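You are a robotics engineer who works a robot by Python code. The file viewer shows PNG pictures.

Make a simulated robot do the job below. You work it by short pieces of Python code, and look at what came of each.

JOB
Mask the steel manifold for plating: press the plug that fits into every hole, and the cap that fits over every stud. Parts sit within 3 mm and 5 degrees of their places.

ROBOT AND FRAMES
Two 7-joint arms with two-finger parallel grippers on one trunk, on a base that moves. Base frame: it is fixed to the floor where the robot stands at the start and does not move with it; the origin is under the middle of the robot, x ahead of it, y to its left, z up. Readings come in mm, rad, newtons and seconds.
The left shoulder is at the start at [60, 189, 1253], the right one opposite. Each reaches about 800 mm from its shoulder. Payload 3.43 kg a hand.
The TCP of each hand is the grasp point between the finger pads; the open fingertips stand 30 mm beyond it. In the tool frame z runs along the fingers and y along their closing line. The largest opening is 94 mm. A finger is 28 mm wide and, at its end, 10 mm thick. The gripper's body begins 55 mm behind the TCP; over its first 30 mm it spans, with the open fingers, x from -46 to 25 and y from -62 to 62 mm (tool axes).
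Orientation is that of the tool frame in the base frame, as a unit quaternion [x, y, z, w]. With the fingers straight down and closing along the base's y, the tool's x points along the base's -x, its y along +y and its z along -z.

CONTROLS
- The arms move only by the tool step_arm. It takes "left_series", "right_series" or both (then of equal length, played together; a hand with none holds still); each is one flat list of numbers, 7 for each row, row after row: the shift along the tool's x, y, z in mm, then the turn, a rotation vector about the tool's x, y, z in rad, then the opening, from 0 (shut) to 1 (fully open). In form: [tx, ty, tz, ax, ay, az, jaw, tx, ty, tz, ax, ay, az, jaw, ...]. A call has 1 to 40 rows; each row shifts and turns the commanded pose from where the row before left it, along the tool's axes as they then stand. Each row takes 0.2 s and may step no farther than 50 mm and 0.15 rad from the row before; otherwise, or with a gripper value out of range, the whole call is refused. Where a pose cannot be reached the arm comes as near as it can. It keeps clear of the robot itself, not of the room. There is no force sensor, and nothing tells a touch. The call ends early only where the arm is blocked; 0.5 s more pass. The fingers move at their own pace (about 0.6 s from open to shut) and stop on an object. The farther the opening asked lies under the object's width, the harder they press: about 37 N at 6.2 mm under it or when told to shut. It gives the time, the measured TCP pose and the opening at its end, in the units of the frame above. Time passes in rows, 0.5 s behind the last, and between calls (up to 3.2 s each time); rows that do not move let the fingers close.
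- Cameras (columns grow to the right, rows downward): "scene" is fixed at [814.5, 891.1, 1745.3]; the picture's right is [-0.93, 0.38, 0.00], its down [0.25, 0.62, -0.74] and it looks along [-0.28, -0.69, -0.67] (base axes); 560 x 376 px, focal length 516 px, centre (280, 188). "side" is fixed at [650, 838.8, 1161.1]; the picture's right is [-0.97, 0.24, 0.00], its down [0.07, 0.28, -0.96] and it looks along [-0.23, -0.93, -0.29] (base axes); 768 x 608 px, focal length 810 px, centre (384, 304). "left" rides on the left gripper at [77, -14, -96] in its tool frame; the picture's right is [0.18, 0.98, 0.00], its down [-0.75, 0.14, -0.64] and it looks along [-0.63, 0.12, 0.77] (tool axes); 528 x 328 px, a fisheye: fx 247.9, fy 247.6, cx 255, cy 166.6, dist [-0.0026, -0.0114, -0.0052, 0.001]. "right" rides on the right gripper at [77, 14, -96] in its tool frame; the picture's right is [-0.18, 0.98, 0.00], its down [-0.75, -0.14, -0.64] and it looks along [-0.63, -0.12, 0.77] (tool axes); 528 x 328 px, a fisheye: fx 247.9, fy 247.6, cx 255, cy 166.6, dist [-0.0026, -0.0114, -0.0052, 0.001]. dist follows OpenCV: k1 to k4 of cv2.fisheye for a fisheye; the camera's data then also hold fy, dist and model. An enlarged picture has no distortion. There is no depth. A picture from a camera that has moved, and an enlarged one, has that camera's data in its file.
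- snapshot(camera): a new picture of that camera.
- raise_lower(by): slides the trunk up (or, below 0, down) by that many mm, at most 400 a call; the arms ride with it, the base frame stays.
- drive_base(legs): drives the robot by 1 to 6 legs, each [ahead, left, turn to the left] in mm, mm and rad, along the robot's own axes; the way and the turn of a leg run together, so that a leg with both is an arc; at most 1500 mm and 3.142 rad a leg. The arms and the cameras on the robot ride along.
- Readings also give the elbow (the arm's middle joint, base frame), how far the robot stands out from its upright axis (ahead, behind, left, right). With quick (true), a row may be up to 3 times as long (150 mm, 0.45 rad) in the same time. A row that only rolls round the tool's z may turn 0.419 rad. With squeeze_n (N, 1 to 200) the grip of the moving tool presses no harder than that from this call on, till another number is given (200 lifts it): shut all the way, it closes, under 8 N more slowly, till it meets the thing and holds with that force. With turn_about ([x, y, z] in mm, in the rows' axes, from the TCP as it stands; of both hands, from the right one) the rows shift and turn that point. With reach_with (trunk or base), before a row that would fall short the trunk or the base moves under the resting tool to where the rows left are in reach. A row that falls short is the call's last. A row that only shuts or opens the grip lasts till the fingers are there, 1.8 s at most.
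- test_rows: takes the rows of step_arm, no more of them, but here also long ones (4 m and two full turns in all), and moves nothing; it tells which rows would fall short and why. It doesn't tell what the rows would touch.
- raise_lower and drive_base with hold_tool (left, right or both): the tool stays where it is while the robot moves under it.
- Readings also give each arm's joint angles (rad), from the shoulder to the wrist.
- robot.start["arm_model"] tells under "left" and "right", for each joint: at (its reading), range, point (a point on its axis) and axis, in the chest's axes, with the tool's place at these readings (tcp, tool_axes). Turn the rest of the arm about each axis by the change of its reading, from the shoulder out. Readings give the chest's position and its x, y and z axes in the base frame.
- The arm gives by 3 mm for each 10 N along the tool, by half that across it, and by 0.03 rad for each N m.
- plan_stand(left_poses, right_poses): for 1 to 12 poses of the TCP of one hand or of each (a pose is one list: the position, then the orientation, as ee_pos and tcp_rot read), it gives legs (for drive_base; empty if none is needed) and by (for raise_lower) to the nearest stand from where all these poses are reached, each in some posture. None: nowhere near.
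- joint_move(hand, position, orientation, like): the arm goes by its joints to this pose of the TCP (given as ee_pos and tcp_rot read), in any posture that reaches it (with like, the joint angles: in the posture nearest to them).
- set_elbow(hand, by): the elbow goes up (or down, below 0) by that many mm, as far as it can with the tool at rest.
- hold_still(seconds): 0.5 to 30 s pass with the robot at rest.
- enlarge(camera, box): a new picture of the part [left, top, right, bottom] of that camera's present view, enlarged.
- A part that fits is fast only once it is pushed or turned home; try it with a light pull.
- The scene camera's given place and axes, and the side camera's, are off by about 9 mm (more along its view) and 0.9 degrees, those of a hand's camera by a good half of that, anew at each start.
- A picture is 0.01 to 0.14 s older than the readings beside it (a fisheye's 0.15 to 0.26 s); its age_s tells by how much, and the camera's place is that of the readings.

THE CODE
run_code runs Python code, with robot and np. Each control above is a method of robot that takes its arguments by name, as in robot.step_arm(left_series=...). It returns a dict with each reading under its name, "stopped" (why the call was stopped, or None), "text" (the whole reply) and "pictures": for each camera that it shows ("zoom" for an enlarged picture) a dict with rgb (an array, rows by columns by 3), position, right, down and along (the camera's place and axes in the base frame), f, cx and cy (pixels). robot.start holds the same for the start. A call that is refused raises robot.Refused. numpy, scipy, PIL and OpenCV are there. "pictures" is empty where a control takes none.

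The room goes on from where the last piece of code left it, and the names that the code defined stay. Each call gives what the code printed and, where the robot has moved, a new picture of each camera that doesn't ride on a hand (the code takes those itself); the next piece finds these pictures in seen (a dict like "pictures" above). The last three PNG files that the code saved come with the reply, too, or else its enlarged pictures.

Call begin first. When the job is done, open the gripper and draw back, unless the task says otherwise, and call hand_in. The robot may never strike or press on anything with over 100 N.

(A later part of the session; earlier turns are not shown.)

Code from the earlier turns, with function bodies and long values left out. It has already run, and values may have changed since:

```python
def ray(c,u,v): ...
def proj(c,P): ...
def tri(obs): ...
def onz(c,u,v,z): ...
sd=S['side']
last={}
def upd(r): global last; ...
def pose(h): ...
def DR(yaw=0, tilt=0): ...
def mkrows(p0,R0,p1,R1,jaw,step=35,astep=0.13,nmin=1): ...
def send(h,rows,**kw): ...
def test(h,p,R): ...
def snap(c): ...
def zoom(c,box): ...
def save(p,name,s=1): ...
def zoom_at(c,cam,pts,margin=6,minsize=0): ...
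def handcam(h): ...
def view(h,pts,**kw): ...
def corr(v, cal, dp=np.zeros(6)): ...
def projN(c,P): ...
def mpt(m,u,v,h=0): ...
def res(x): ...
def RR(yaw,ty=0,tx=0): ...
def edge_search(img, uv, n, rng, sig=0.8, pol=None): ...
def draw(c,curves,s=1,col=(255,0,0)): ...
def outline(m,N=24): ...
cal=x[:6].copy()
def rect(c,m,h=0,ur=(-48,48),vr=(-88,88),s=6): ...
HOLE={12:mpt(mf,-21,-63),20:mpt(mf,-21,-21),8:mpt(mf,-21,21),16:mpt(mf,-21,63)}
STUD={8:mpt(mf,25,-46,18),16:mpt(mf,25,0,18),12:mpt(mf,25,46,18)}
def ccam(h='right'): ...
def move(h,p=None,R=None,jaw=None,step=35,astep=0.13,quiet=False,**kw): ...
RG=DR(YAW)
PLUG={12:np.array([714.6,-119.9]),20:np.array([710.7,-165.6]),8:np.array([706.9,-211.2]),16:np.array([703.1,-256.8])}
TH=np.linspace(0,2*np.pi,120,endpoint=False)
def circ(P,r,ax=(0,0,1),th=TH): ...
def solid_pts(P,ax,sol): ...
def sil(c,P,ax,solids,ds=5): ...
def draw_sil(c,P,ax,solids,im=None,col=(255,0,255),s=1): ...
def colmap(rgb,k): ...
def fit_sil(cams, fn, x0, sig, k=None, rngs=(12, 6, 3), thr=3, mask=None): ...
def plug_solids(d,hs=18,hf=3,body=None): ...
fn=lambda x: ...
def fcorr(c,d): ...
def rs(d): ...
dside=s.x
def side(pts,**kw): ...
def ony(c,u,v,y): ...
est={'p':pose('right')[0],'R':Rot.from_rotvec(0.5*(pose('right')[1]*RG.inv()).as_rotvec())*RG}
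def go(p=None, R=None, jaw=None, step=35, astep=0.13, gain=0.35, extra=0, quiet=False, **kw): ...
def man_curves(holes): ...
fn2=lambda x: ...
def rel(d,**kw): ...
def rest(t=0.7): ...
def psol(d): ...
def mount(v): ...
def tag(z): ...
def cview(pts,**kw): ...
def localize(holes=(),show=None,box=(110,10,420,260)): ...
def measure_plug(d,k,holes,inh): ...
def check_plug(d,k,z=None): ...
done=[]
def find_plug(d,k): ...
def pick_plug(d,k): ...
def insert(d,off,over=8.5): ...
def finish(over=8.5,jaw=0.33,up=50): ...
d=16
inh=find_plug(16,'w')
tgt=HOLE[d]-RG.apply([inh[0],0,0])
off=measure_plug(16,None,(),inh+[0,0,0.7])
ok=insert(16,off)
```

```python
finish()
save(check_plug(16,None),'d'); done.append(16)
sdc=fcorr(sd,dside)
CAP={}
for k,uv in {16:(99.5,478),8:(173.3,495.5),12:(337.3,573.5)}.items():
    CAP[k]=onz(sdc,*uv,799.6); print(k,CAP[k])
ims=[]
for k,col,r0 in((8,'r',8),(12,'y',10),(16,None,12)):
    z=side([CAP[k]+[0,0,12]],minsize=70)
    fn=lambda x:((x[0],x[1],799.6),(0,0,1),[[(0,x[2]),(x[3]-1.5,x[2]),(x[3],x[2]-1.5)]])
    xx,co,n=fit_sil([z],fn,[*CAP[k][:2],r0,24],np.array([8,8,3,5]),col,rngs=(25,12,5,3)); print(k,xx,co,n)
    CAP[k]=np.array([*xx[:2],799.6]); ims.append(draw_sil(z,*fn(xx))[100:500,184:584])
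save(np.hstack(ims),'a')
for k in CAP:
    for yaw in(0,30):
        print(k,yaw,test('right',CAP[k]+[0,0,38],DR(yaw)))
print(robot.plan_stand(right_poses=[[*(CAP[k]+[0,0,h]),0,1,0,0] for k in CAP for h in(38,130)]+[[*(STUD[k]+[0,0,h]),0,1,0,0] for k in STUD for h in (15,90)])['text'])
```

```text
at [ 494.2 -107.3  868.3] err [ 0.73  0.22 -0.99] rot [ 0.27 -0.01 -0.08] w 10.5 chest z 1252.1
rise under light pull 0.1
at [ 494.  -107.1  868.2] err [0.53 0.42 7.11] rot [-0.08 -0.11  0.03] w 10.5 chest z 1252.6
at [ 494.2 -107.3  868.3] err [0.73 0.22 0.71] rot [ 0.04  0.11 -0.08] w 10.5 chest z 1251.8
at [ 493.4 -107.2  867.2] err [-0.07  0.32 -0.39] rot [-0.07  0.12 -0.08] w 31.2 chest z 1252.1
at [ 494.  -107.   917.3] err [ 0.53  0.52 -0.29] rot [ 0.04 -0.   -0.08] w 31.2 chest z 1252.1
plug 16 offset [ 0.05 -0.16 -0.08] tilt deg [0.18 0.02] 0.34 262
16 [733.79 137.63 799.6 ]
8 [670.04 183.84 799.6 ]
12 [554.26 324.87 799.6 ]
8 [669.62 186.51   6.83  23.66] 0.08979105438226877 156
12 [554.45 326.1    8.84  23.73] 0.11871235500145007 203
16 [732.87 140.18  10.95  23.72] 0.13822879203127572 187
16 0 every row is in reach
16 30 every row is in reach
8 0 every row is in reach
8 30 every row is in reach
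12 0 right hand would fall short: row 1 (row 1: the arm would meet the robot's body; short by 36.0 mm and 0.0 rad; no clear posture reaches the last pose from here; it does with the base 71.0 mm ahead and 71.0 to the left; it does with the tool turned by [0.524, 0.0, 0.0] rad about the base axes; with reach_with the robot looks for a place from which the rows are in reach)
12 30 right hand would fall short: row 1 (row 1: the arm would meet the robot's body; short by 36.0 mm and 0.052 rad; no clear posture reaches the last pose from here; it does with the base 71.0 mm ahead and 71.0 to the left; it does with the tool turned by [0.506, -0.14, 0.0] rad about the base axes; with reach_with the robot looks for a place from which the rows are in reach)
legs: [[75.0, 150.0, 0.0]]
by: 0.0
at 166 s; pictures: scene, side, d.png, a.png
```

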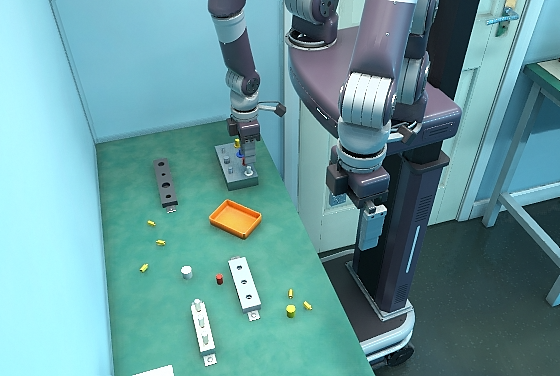

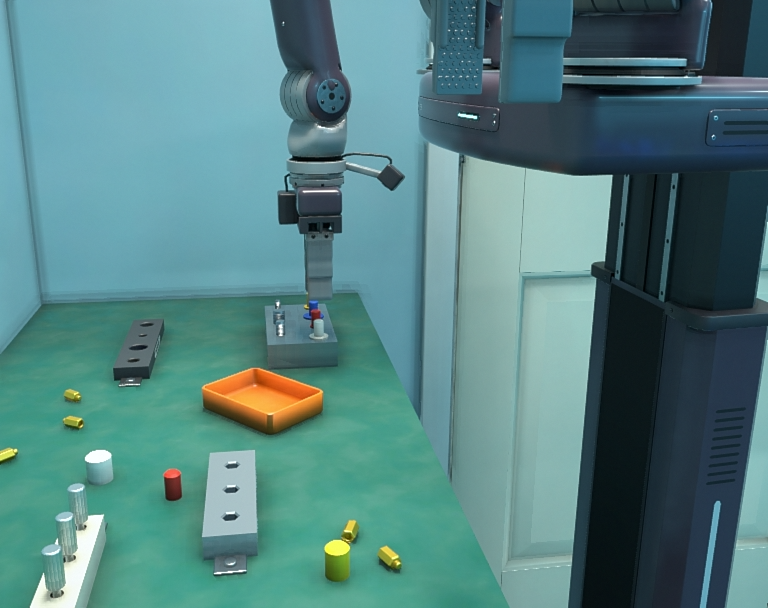

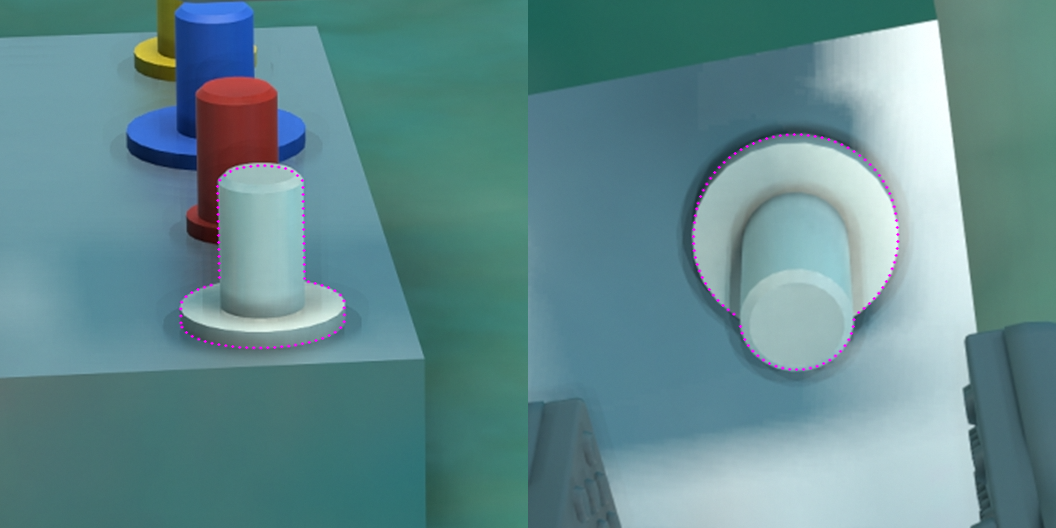

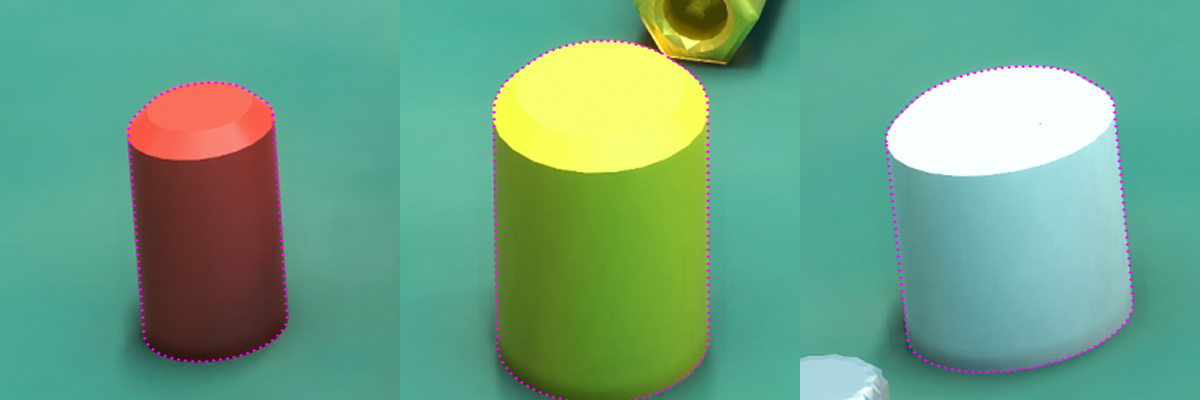

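```python
go([560,-60,990],RG,jaw=0.38)
go([CAP[8][0],CAP[8][1]-10,990],RG); 
go([CAP[8][0],CAP[8][1],940],RG); rest()
print(last['right_elbow'],last['left_elbow'],last['right_joint angles'])
c=corr(tag(snap('right')),cal); save(c,'a',2)
w=cview([[600,110,800],[770,110,800],[600,330,800],[770,330,880]]); save(w,'b',1.5)
```

```text
at [559.8 -59.3 987.8] err [-0.2  0.7 -2.2] rot [-0.1   0.23 -0.13] w 35.4 chest z 1252.2
at [667.4 176.5 988.2] err [-2.22 -0.01 -1.8 ] rot [-0.22  0.24 -0.13] w 35.4 chest z 1252.2
at [668.7 186.9 940.5] err [-0.92  0.39  0.5 ] rot [ 0.1  -0.46  0.33] w 35.4 chest z 1253.3
[509.0, 27.7, 1298.5] [350.9, 260.9, 1557.1] [-0.773, 1.204, 0.197, 0.902, -0.005, 0.831, 0.853]
at 172 s; pictures: scene, side, a.png, b.png
```

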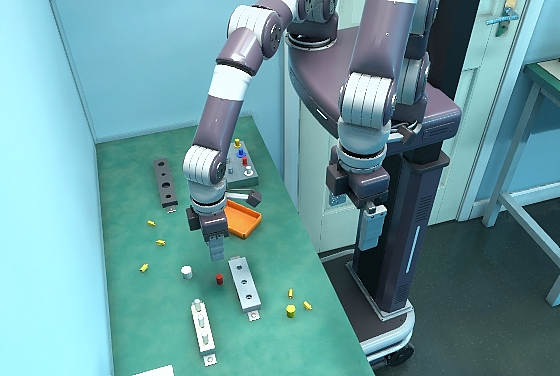

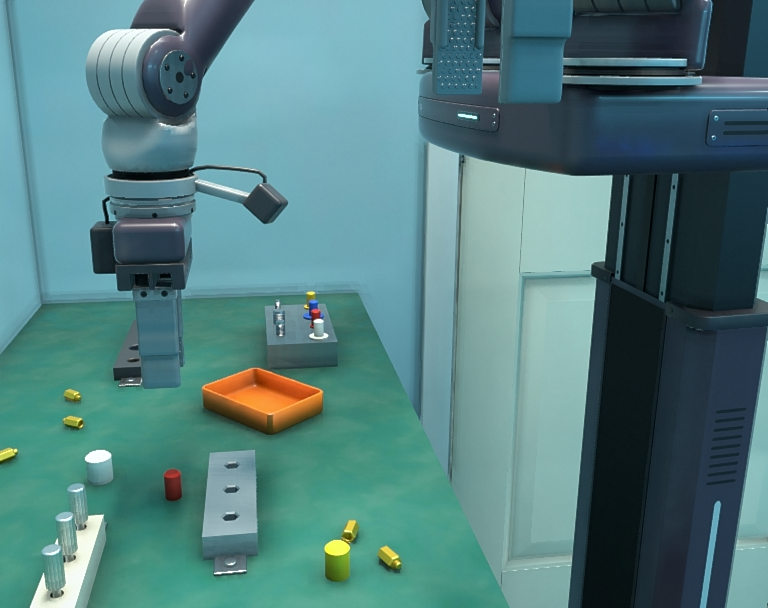

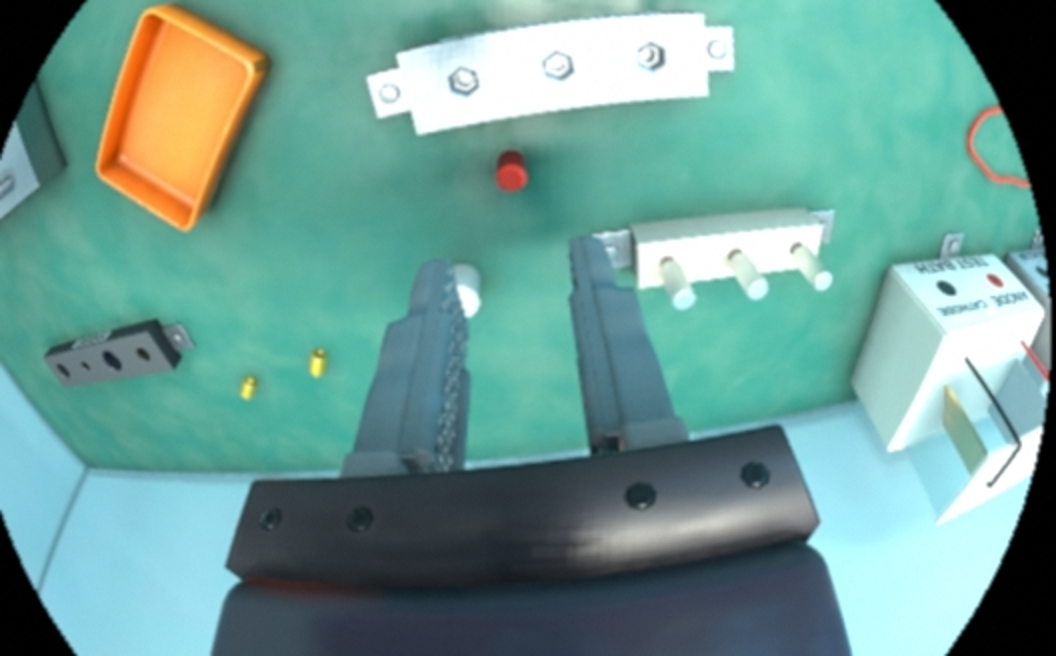

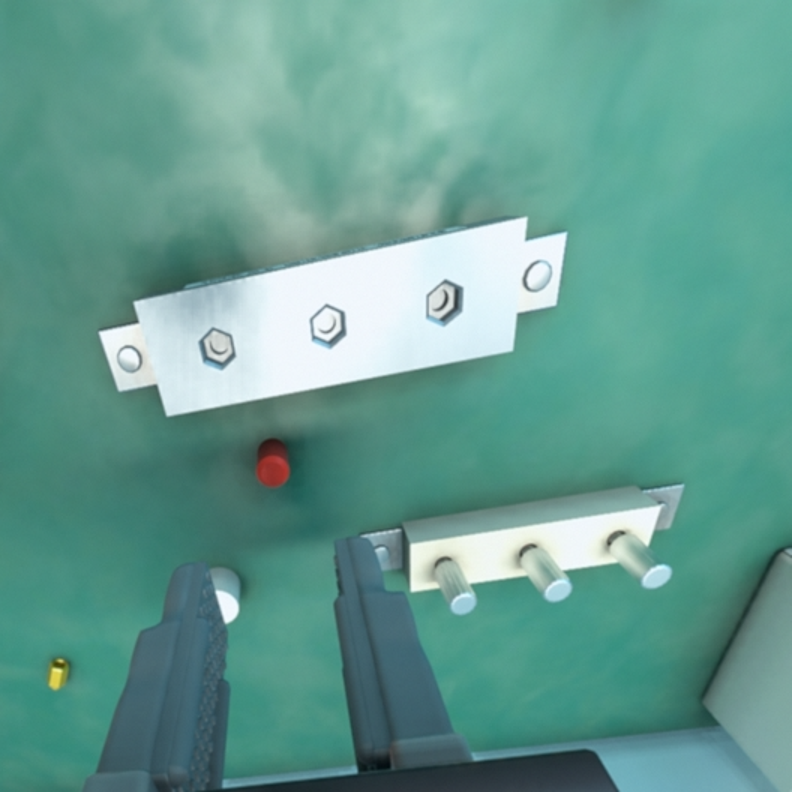

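```python
print('pin tops',tri([(w,463/1.5,603/1.5),(sdc,77,487)]),tri([(w,657/1.5,576/1.5),(sdc,52,550)]))
print('fixture corner',tri([(w,167/1.5,416/1.5),(sdc,209.5,452)]))
CR={8:6.85,12:8.85,16:10.9}; CK={8:'r',12:'y',16:'w'}
def cap_sol(r,h=23.8): return [[(0,r),(h-1.5,r),(h,r-1.5)]]
def find_cap(d,extra=(),k=0):
    c=cview([CAP[d],CAP[d]+[0,0,24]],minsize=90)
    fn=lambda x:((x[0],x[1],799.6),(0,0,1),cap_sol(x[2],x[3]))
    xx,co,n=fit_sil([c,*extra],fn,[*CAP[d][:2],CR[d],23.8],np.array([4,4,.3,.3]),CK[d] if k==0 else k,rngs=(22,10,4))
    p,R=c['tcp']; P=np.array([xx[0],xx[1],799.6]); inh=R.inv().apply(P-p)
    print('cap fit',xx,round(co,2),n,'in tool',inh); save(draw_sil(c,*fn(xx)),'c'); CAP[d]=P
    return inh
inh=find_cap(8)
go([*CAP[8][:2],865],RG,step=20); rest()
inh=find_cap(8)
```

```text
pin tops (array([735.05, 255.62, 855.25]), [0.3, 0.3]) (array([742.14, 335.36, 854.59]), [0.2, 0.2])
fixture corner (array([636.95, 151.44, 820.81]), [0.2, 0.2])
cap fit [669.67 186.78   6.79  23.57] 0.06 69 in tool [  1.46  -1.32 141.14]
at [671.4 186.6 865.6] err [ 1.73 -0.18  0.6 ] rot [-0.12 -0.11 -0.01] w 35.4 chest z 1253.3
cap fit [669.42 186.1    6.86  23.47] 0.03 103 in tool [ 1.43 -0.44 66.4 ]
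at 174 s; pictures: scene, side, c.png
```

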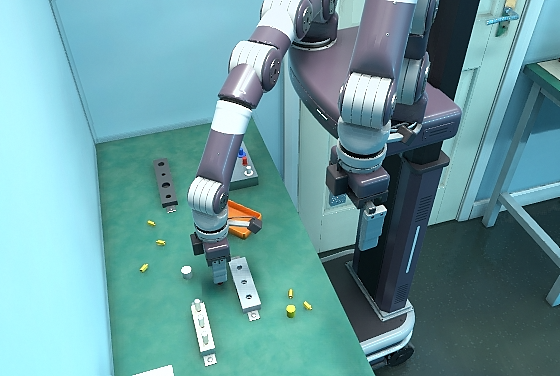

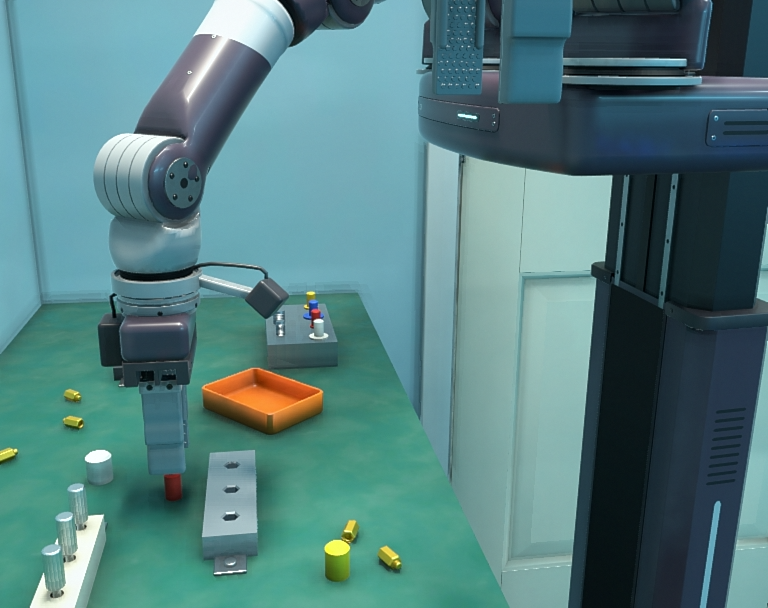

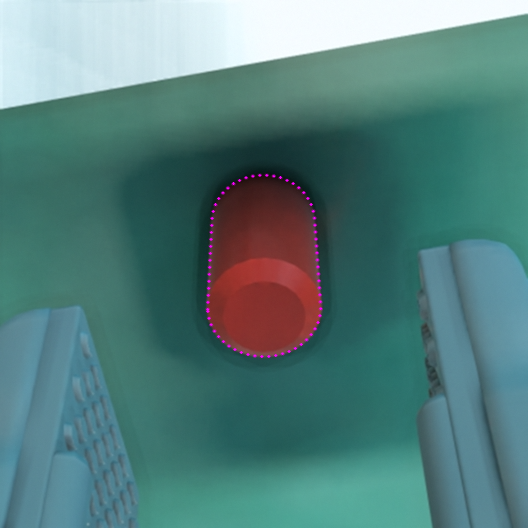

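```python
def grab_cap(d,inh,k=0):
    go(est['p']+est['R'].apply(inh-[0,0,38]),step=7,gain=0); rest()
    inh=find_cap(d,k=k)
    if abs(inh[1])>0.4 or abs(inh[0])>1.5:
        go(est['p']+est['R'].apply([inh[0],inh[1],0]),gain=0); rest(); inh=find_cap(d,k=k)
    go(jaw=(2*CR[d]+5)/94,gain=0,extra=1); 
    send('right',[[0,0,0,0,0,0,(2*CR[d]+j)/94] for j in(1.5,-2,-6)])
    go(jaw=0,extra=1,gain=0)
    rel([0,0,12],step=4,gain=0); go([est['p'][0],est['p'][1],940],step=20); rest()
    inh[1]=0
    return inh
inh=grab_cap(8,inh)
p,R=pose('right')
save(side([p+[0,0,-35]],minsize=80),'b'); save(cview([p+[0,0,-28]],minsize=80),'a')
```

```text
at [670.8 186.5 839.1] err [1.97 0.13 2.29] rot [-0.08 -0.07 -0.01] w 35.4 chest z 1253.3
cap fit [670.74 186.43   6.67  24.19] 0.33 121 in tool [-0.57 -0.25 39.27]
at [670.6 187.  839.2] err [1.77 0.63 2.39] rot [-0.08 -0.07 -0.01] w 18.6 chest z 1253.3
at [670.1 186.9 838.2] err [1.27 0.53 1.39] rot [ 0.26 -0.2  -0.24] w 12.9 chest z 1253.3
at [669.3 186.6 849.5] err [0.47 0.23 0.69] rot [ 0.15 -0.2  -0.24] w 12.9 chest z 1253.3
at [668.3 186.3 941.5] err [-0.53 -0.07  1.5 ] rot [ 0.15 -0.2  -0.24] w 12.9 chest z 1253.2
at 182 s; pictures: scene, side, c.png, b.png, a.png
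```

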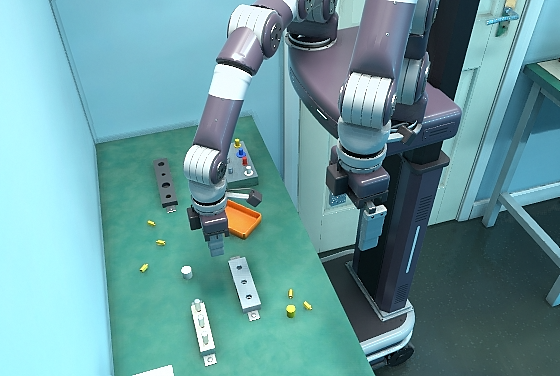

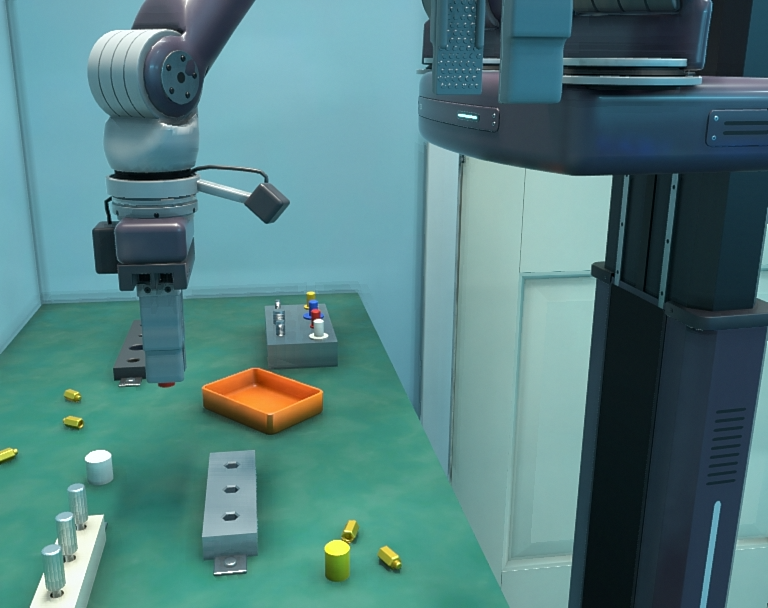

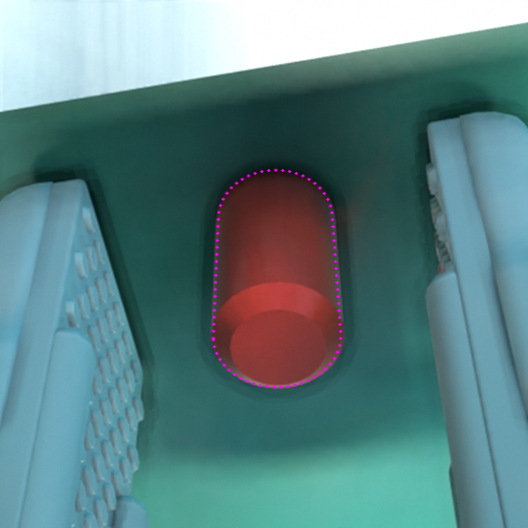

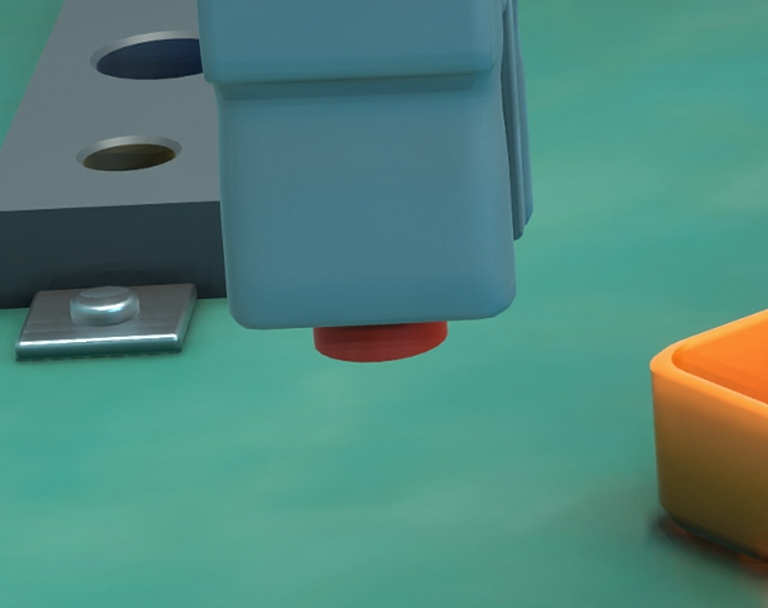

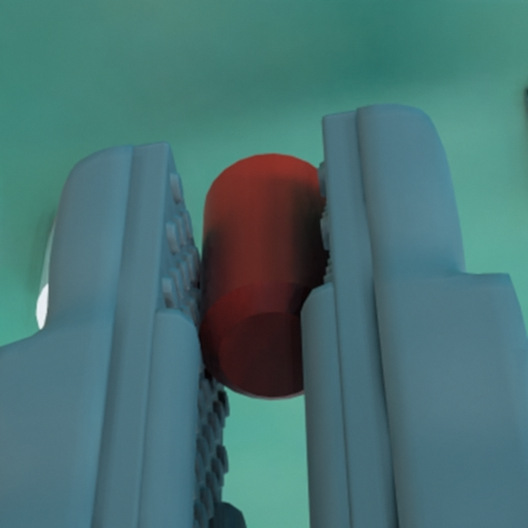

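```python
def to_stud(d,inh):
    tgt=STUD[d]-RG.apply([inh[0],0,0])
    go([600,-60,945],RG); go([tgt[0],tgt[1],940],RG); go([tgt[0],tgt[1],849.4+5+inh[2]],RG,step=12); rest()
def measure_cap(d,inh,k=0):
    k=CK[d] if k==0 else k
    c,dp,n=localize(box=(90,0,440,270)); p,R=c['tcp']; P0=p+R.apply(inh); tgt=STUD[d]
    zs=side([tgt+[0,0,0]],minsize=70)
    fn=lambda x:(np.array([x[0],P0[1],x[1]]),(0,0,1),[[(0,x[2]),(20,x[2])]])
    vb=projN(zs,P0+[0,0,3.0])[0,1]
    xx,co,m=fit_sil([zs],fn,[P0[0],P0[2],CR[d]],np.array([3,2,.3]),k,rngs=(12,6,3),mask=lambda ci,si,q,n:(n[:,1]>-0.2)&(q[:,1]>vb))
    print('tcp',p,'dp',dp[:3],n,'rot',np.degrees((R*RG.inv()).as_rotvec()),'\n pred',P0,'side fit',xx,round(co,2),m,'\n offset to stud',np.array([xx[0],P0[1],xx[1]])-tgt)
    im=draw_sil(zs,*fn(xx)); save(draw(dict(zs,rgb=im),[circ(tgt,d/2-1,th=TH[::6])]),'b')
    h=corr(tag(zoom_at('right',ccam(),[pose('right')[0]+[0,0,-36]],minsize=80)),cal,dp); p1,R1=h['tcp']
    im=draw_sil(h,np.array([xx[0],P0[1],xx[1]]),(0,0,1),cap_sol(CR[d]))
    save(draw(dict(h,rgb=im),[circ(tgt-[0,0,18],d/2,th=TH[::3])]),'a')
    return np.array([xx[0],P0[1],xx[1]])-tgt
to_stud(8,inh); off=measure_cap(8,inh)
```

```text
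at [599.4 -60.7 945.2] err [-0.6 -0.7  0.2] rot [-0.   -0.11 -0.01] w 12.9 chest z 1252.8
at [ 530.2 -218.6  938.8] err [ 0.09  1.08 -1.2 ] rot [-0.   -0.11 -0.01] w 12.9 chest z 1253.4
at [ 531.2 -219.3  894. ] err [1.09 0.38 0.33] rot [-0.   -0.11 -0.01] w 12.9 chest z 1253.5
tcp [ 530.26 -220.52  894.19] dp [ 0.14 -0.84 -0.01] 140 rot [-0.01 -0.09 -0.03] 
 pred [ 530.89 -220.57  854.92] side fit [531.17 856.05   6.8 ] 0.01 27 
 offset to stud [ 0.49 -0.84  6.61]
at 187 s; pictures: scene, side, b.png, a.png
```

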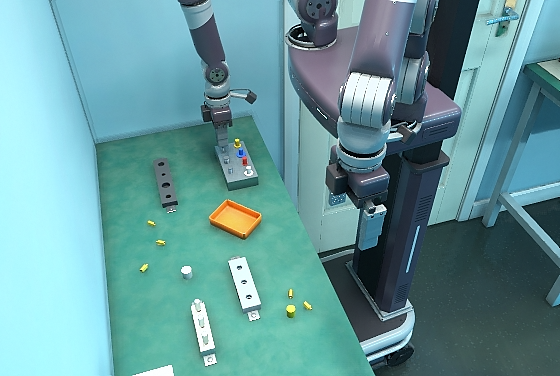

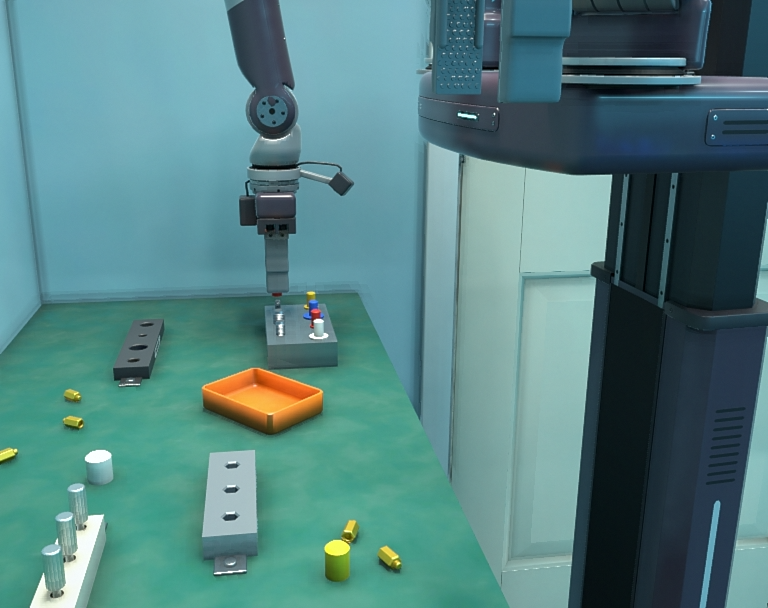

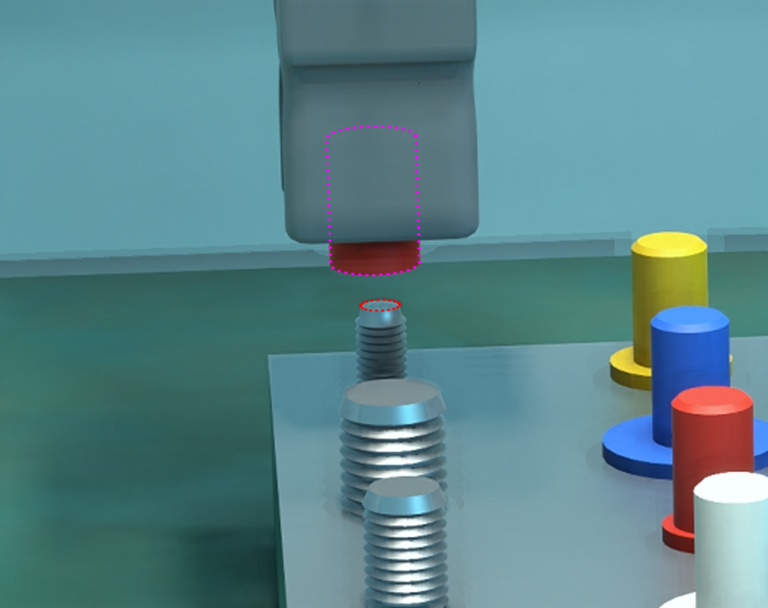

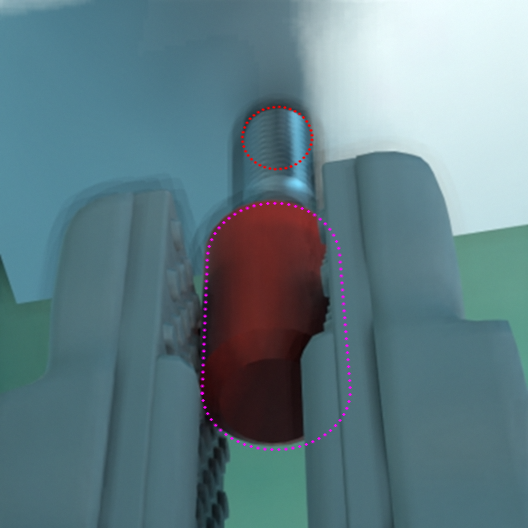

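```python
rel([-0.4,1.0,-3.5],gain=0); rest()
off=measure_cap(8,inh-[0,0,1])
def slide(d,off,over=8.5):
    rel([-off[0],-(off[1]-0.2),-1],gain=0)
    rel([0,0,-(off[2]-1+7)],step=1.5,gain=0); rest(0.5)
    lag=pose('right')[0][2]-est['p'][2]
    a=side([STUD[d]],minsize=70)
    if lag>5:
        save(a,'b'); print('lag too large',lag); return False
    rel([0,0,-11],step=2,gain=0); rest(0.5)
    b=side([STUD[d]],minsize=70)
    rel([0,0,-over/2],step=1.5,gain=0); rest(0.5)
    rel([0,0,-over/2],step=1.5,gain=0); rest(0.5)
    c=side([STUD[d]],minsize=70)
    save(np.hstack([x['rgb'][150:550,200:580] for x in(a,b,c)]),'d')
    return True
if np.hypot(*off[:2])<0.9: print(slide(8,off))
```

```text
at [ 531.6 -219.   890.4] err [ 1.51 -0.46  0.11] rot [ 0.    0.04 -0.01] w 12.9 chest z 1253.5
tcp [ 530.52 -218.9   890.64] dp [-0.4   0.5  -0.07] 142 rot [ 0.   -0.11 -0.05] 
 pred [ 531.17 -218.94  852.37] side fit [531.53 852.42   6.8 ] 0.0 30 
 offset to stud [0.86 0.78 2.98]
at 189 s; pictures: scene, side, b.png, a.png
```

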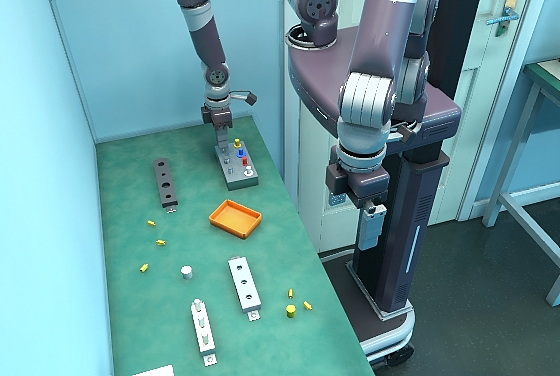

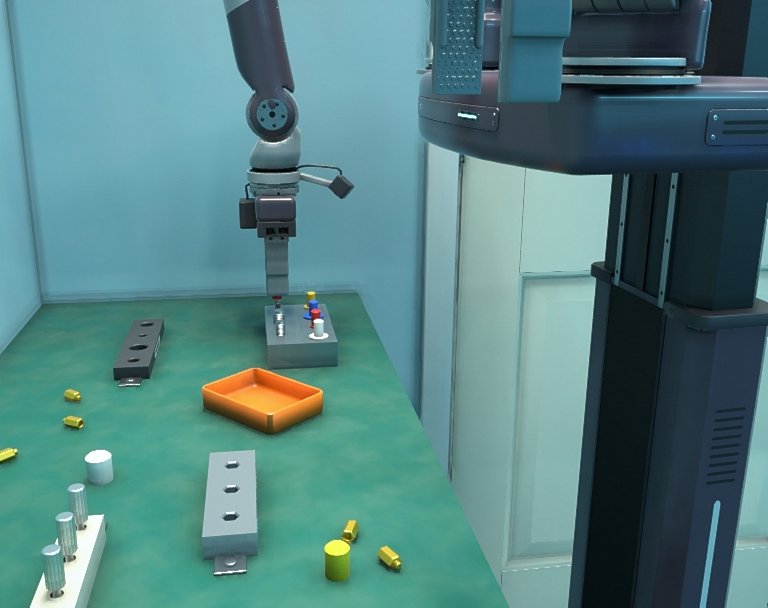

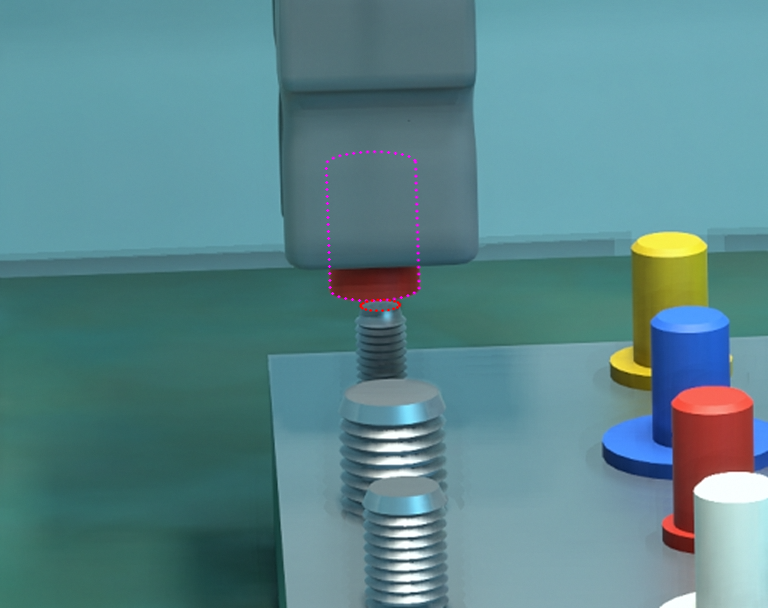

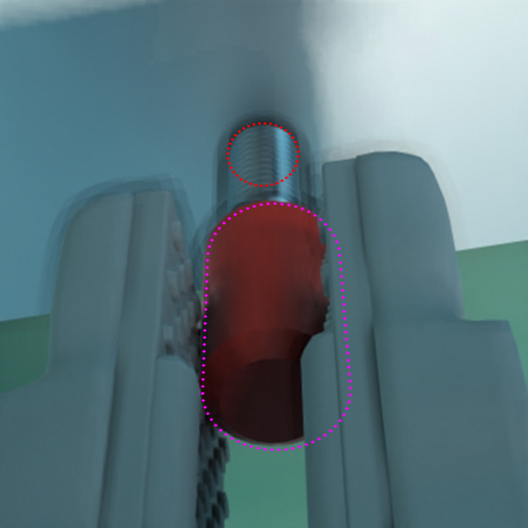

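```python
def centre(d,inh,off,k=0):
    for i in range(3):
        e=np.array([off[0],off[1]-0.2])
        if np.hypot(*e)<0.65: return off,True
        rel([-0.8*e[0],-0.8*e[1],min(0,2.5-off[2])],gain=0); rest()
        off=measure_cap(d,inh,k)
    return off,np.hypot(off[0],off[1]-.2)<0.65
off,ok=centre(8,inh-[0,0,1],off)
if ok: print(slide(8,off*[.5,.5,1]+[0,.1,0]))
```

```text
at [ 529.7 -220.2  889.7] err [ 0.29 -1.19 -0.1 ] rot [-0.   -0.07 -0.01] w 12.9 chest z 1253.5
tcp [ 529.78 -219.29  890.26] dp [-0.17  0.64  0.24] 142 rot [ 0.07 -0.07 -0.03] 
 pred [ 530.39 -219.29  851.99] side fit [530.67 852.12   6.78] 0.01 30 
 offset to stud [-0.01  0.44  2.68]
at [ 528.9 -219.8  889.5] err [-0.51 -0.67  0.7 ] rot [ 0.    0.04 -0.01] w 12.9 chest z 1253.5
at [ 531.4 -219.8  880.3] err [ 1.99 -0.67  0.18] rot [-0.   -0.07 -0.01] w 12.9 chest z 1253.5
at [ 530.5 -220.   870. ] err [ 1.09 -0.87  0.88] rot [ 0.    0.04 -0.01] w 12.9 chest z 1253.5
at [ 530.3 -219.9  870. ] err [ 0.89 -0.77  5.13] rot [-0.23 -0.06 -0.24] w 12.9 chest z 1252.2
at [ 530.2 -219.8  869.5] err [ 0.79 -0.67  8.88] rot [-0.25 -0.41 -0.12] w 13.0 chest z 1252.1
True
at 198 s; pictures: scene, side, b.png, a.png, d.png
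```

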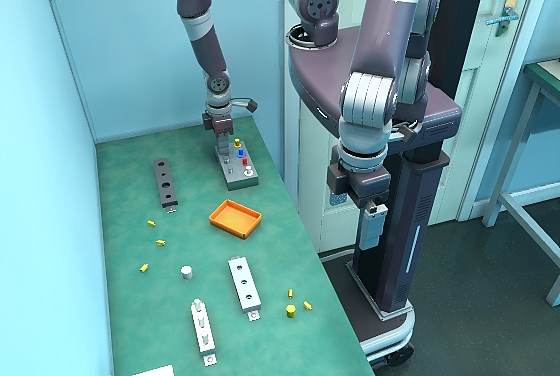

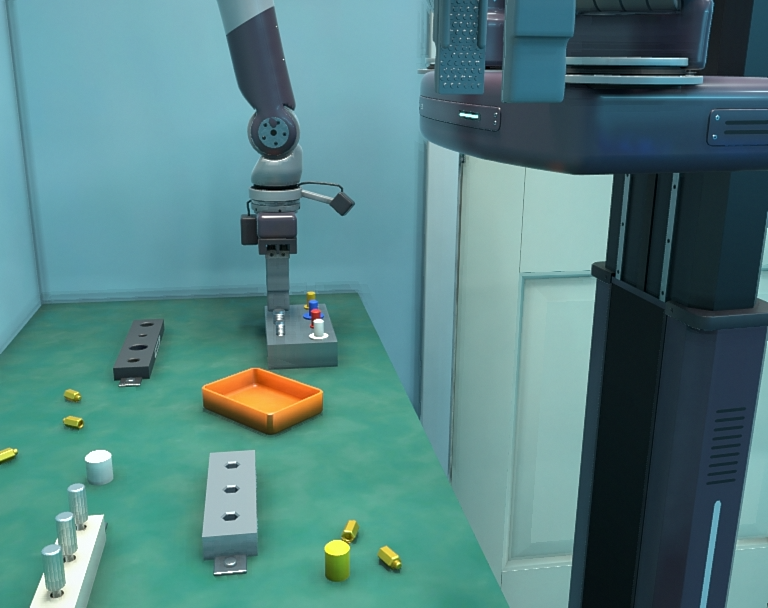

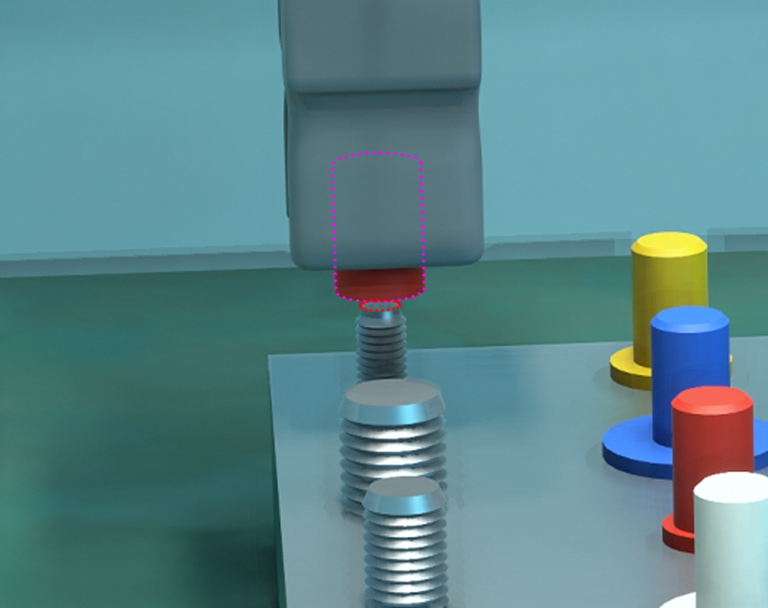

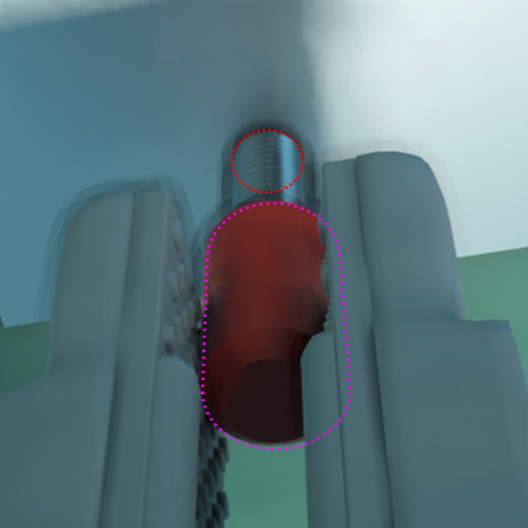

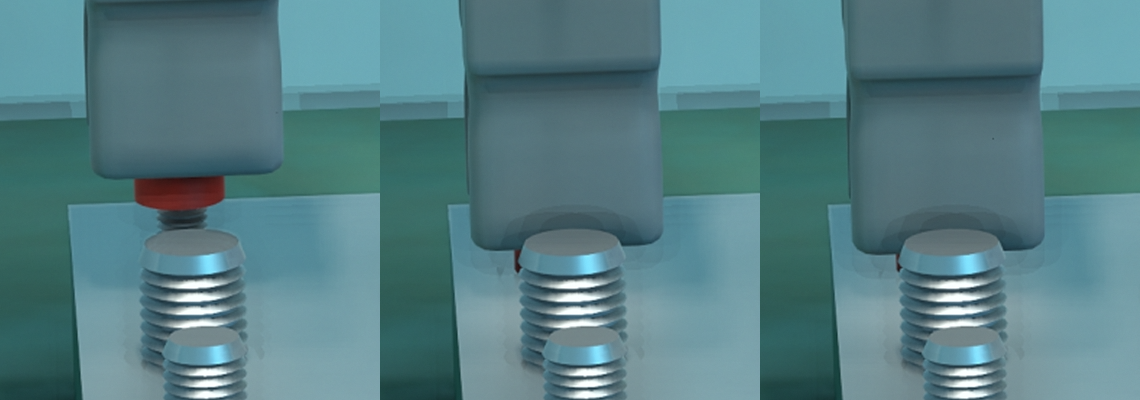

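```python
def finish_cap(d,over=8.9):
    z0=pose('right')[0][2]
    a=cview([pose('right')[0]+[0,0,-36]],minsize=80)
    rel([0,0,over+1.2],step=2.5,gain=0); rest(); print('rise under light pull',round(pose('right')[0][2]-z0,1))
    b=cview([pose('right')[0]+[0,0,-36]],minsize=80)
    save(np.hstack([a['rgb'],b['rgb']]),'a')
    rel([0,0,-9.2],step=2.5,gain=0)
    rel([0,0,7.5],step=2.5,gain=0)
    go(jaw=(2*CR[d]+14)/94,extra=1,gain=0)
    rel([0,0,50],step=12); rest()
def check_cap(d,k=0):
    k=CK[d] if k==0 else k
    B=STUD[d]-[0,0,18]; zs=side([B+[0,0,12]],minsize=70); c,dp,n=localize(box=(90,0,440,270))
    h=corr(tag(zoom_at('right',ccam(),[B+[0,0,10]],minsize=70)),cal,dp)
    fn=lambda x:(x[:3],(x[3],x[4],1),cap_sol(CR[d],23.6))
    xx,co,m=fit_sil([zs,h],fn,[*B,0,0],np.array([2,2,2,.05,.05]),k,rngs=(10,5,3))
    print('cap',d,'offset',xx[:3]-B,'tilt deg',np.degrees(xx[3:]),round(co,2),m)
    return np.hstack([draw_sil(zs,*fn(xx))[40:568,120:648],draw_sil(h,*fn(xx))])
finish_cap(8); save(check_cap(8),'d')
```

```text
at [ 530.9 -220.1  869. ] err [ 1.49 -0.97 -1.72] rot [ 0.    0.04 -0.01] w 12.9 chest z 1251.5
rise under light pull -0.3
at [ 530.8 -219.9  869. ] err [ 1.39 -0.77  7.48] rot [-0.24 -0.29 -0.12] w 12.9 chest z 1253.2
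at [ 530.9 -220.1  869. ] err [ 1.49 -0.97 -0.02] rot [-0.12 -0.07 -0.01] w 12.9 chest z 1252.4
at [ 531.  -219.6  869. ] err [ 1.59 -0.47 -0.02] rot [-0.12 -0.07 -0.01] w 27.7 chest z 1251.9
at [ 530.9 -219.5  918.9] err [ 1.49 -0.37 -0.12] rot [-0.12 -0.18 -0.01] w 27.7 chest z 1251.9
cap 8 offset [-0.05  0.12 -0.14] tilt deg [ 0.   -0.04] 0.18 183
at 204 s; pictures: scene, side, a.png, d.png
```

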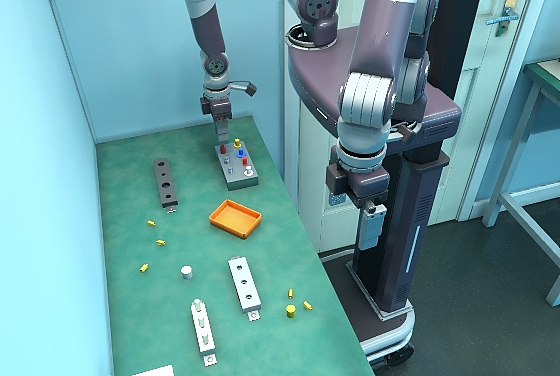

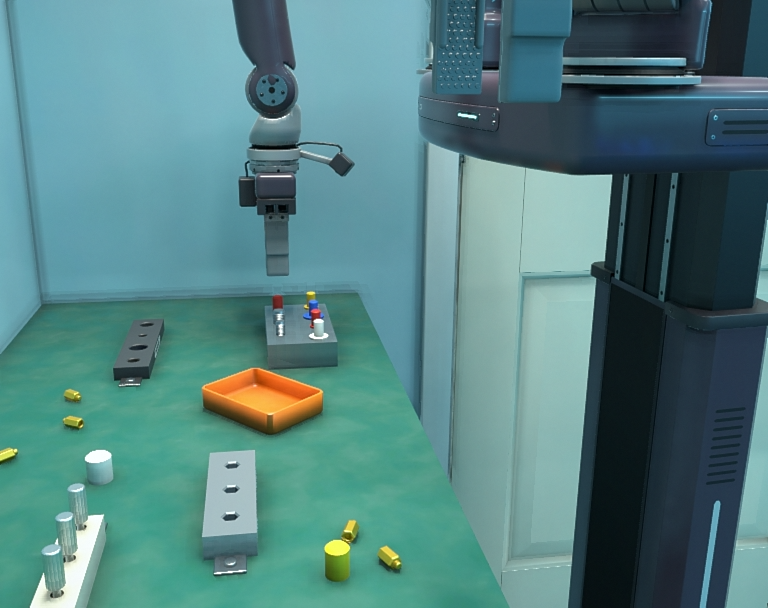

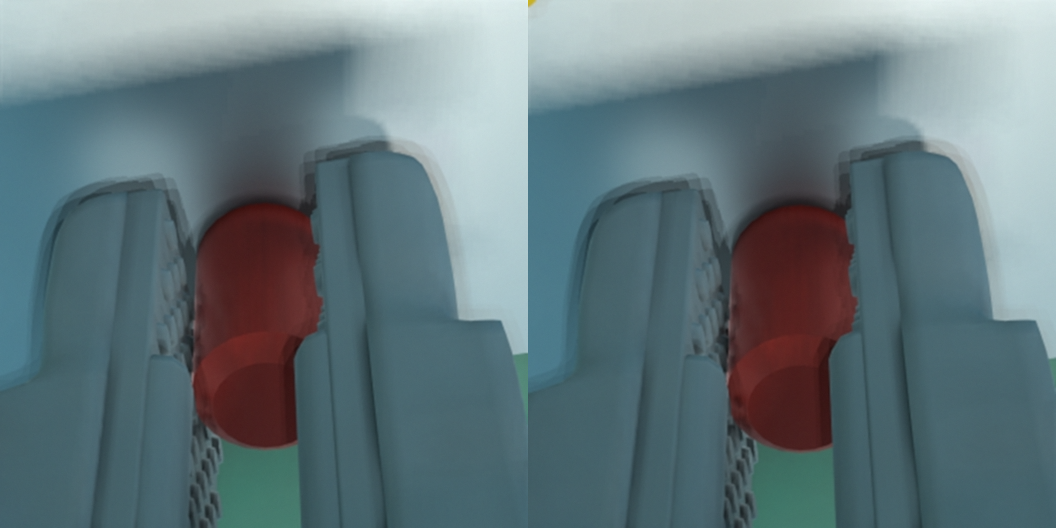

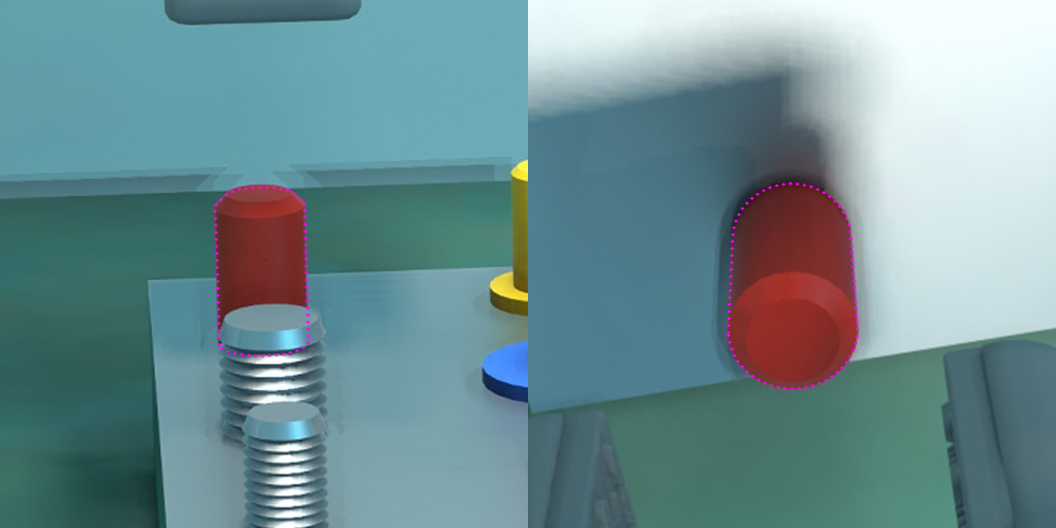

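```python
go([560,-120,960],RG,jaw=0.46)
go([*CAP[16][:2],950],RG); go([*CAP[16][:2],866],RG,step=20); rest()
inh=find_cap(16); print(last['right_joint angles'],last['chest position'])
print(test('right',CAP[16]+[0,0,36],RG))
```

```text
at [ 560.3 -118.9  958.7] err [ 0.3  1.1 -1.3] rot [-0.12 -0.11 -0.01] w 43.3 chest z 1252.2
at [734.3 141.4 949.9] err [ 1.43  1.22 -0.1 ] rot [-0.33  0.24 -0.01] w 43.3 chest z 1253.0
at [732.9 140.6 867. ] err [0.03 0.42 1.  ] rot [-0.11  0.12 -0.13] w 43.3 chest z 1252.9
cap fit [732.36 139.45  10.93  23.43] 0.03 139 in tool [-0.18 -0.96 67.33]
[-0.634, 1.667, -0.122, 0.67, -0.002, 0.925, 0.719] [227.1, 1.4, 1252.9]
every row is in reach
at 211 s; pictures: scene, side, c.png
```

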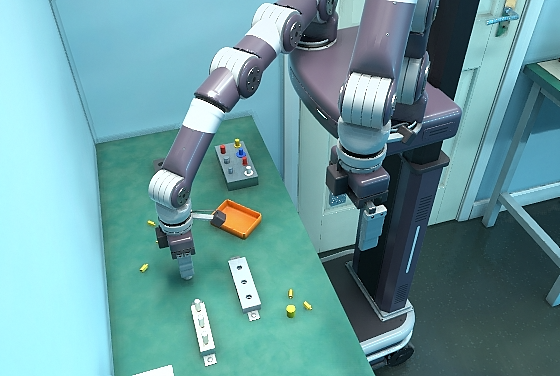

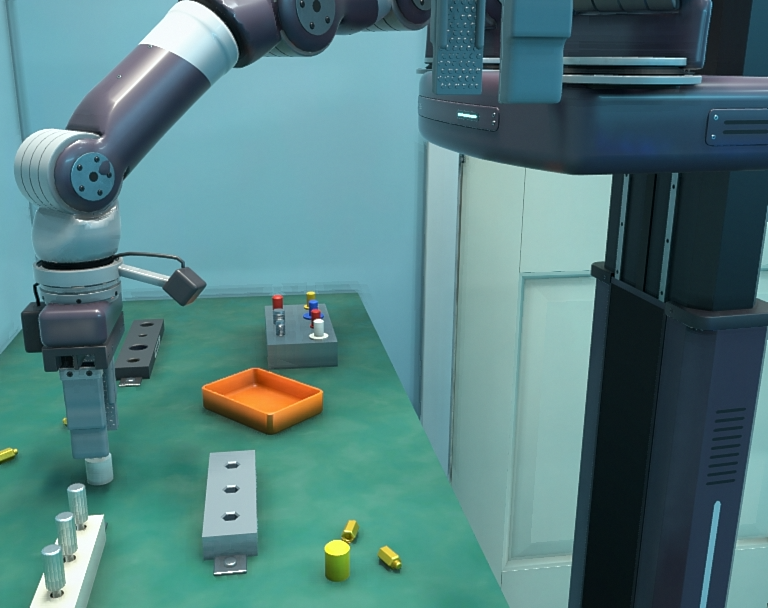

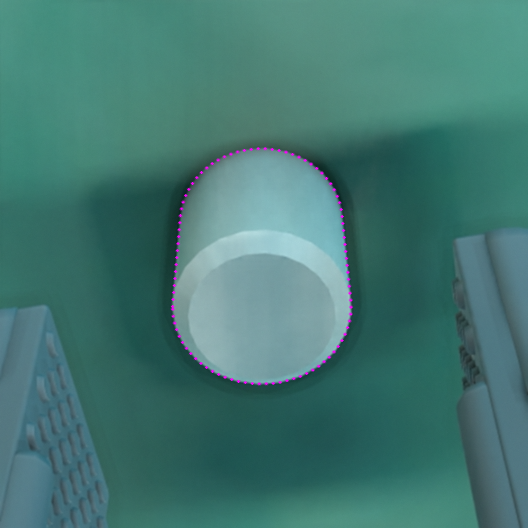

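```python
inh=grab_cap(16,inh)
assert 18<last['right_gripper_width']<23
to_stud(16,inh); off=measure_cap(16,inh,k=None)
```

```text
at [732.1 138.5 838. ] err [-0.86 -0.83  0.98] rot [-0.07  0.08 -0.08] w 43.3 chest z 1252.9
cap fit [733.37 139.15  10.93  23.42] 0.04 164 in tool [-1.25  1.21 38.15]
at [732.1 138.6 838.1] err [-2.2  -1.84  1.08] rot [-0.07  0.08 -0.08] w 43.3 chest z 1252.9
cap fit [733.43 139.17  10.94  23.44] 0.04 165 in tool [-1.3   1.24 38.15]
at [731.6 138.  837.9] err [-2.7  -2.44  0.88] rot [ 0.38 -0.17 -0.08] w 26.7 chest z 1252.9
at [731.5 138.4 836.9] err [-2.8  -2.04 -0.12] rot [0.16 0.18 0.03] w 20.4 chest z 1252.9
at [731.7 138.  849.2] err [-2.6  -2.44  0.18] rot [0.16 0.18 0.03] w 20.4 chest z 1252.9
at [732.5 140.1 941.1] err [-1.8  -0.34  1.1 ] rot [0.05 0.19 0.03] w 20.4 chest z 1252.9
time_s: 221.8
left_ee_pos: [488.6, 412.0, 1168.9]
left_tcp_rot: [0.0, 1.0, -0.001, -0.001]
left_gripper_width: 94.0
left_joint angles: [0.833, 0.236, -0.07, 2.267, 0.0, 0.709, -0.834]
left_elbow: [349.5, 263.3, 1558.7]
right_ee_pos: [597.8, -62.7, 942.8]
right_tcp_rot: [0.043, 0.999, 0.001, 0.003]
right_gripper_width: 20.4
right_joint angles: [-0.382, 0.726, 0.375, 1.902, -0.005, 0.129, 0.473]
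right_elbow: [530.3, -90.5, 1412.6]
right joints allow a turn about the tool's z of: [2.443, -3.491]
trunk travel left (down, up): [-825.0, 165.0]
robot x, y, heading: [223.0, -1.3, -0.002]
stands out: [420.0, 242.0, 474.0, 273.0]
chest position: [226.3, 1.0, 1252.6]
chest axes: [[1.0, 0.0, -0.0013], [0.0, 1.0, -0.0013], [0.0013, 0.0013, 1.0]]
at [597.8 -62.7 942.8] err [-2.2 -2.7 -2.2] rot [ 0.1  -0.35 -0.13] w 20.4 chest z 1252.6
at [ 534.  -173.2  940.1] err [0.8  0.57 0.1 ] rot [-0.1   0.23 -0.13] w 20.4 chest z 1252.9
at [ 533.4 -173.2  893. ] err [0.2  0.57 0.45] rot [-0.1   0.23 -0.13] w 20.4 chest z 1253.0
tcp [ 532.28 -172.73  893.07] dp [-0.57  1.05  0.16] 141 rot [-0.07  0.25 -0.1 ] 
 pred [ 533.42 -172.89  854.92] side fit [533.42 855.25  10.99] 0.05 42 
 offset to stud [-1.08  0.99  5.81]
at 226 s; pictures: scene, side, c.png, b.png, a.png
```

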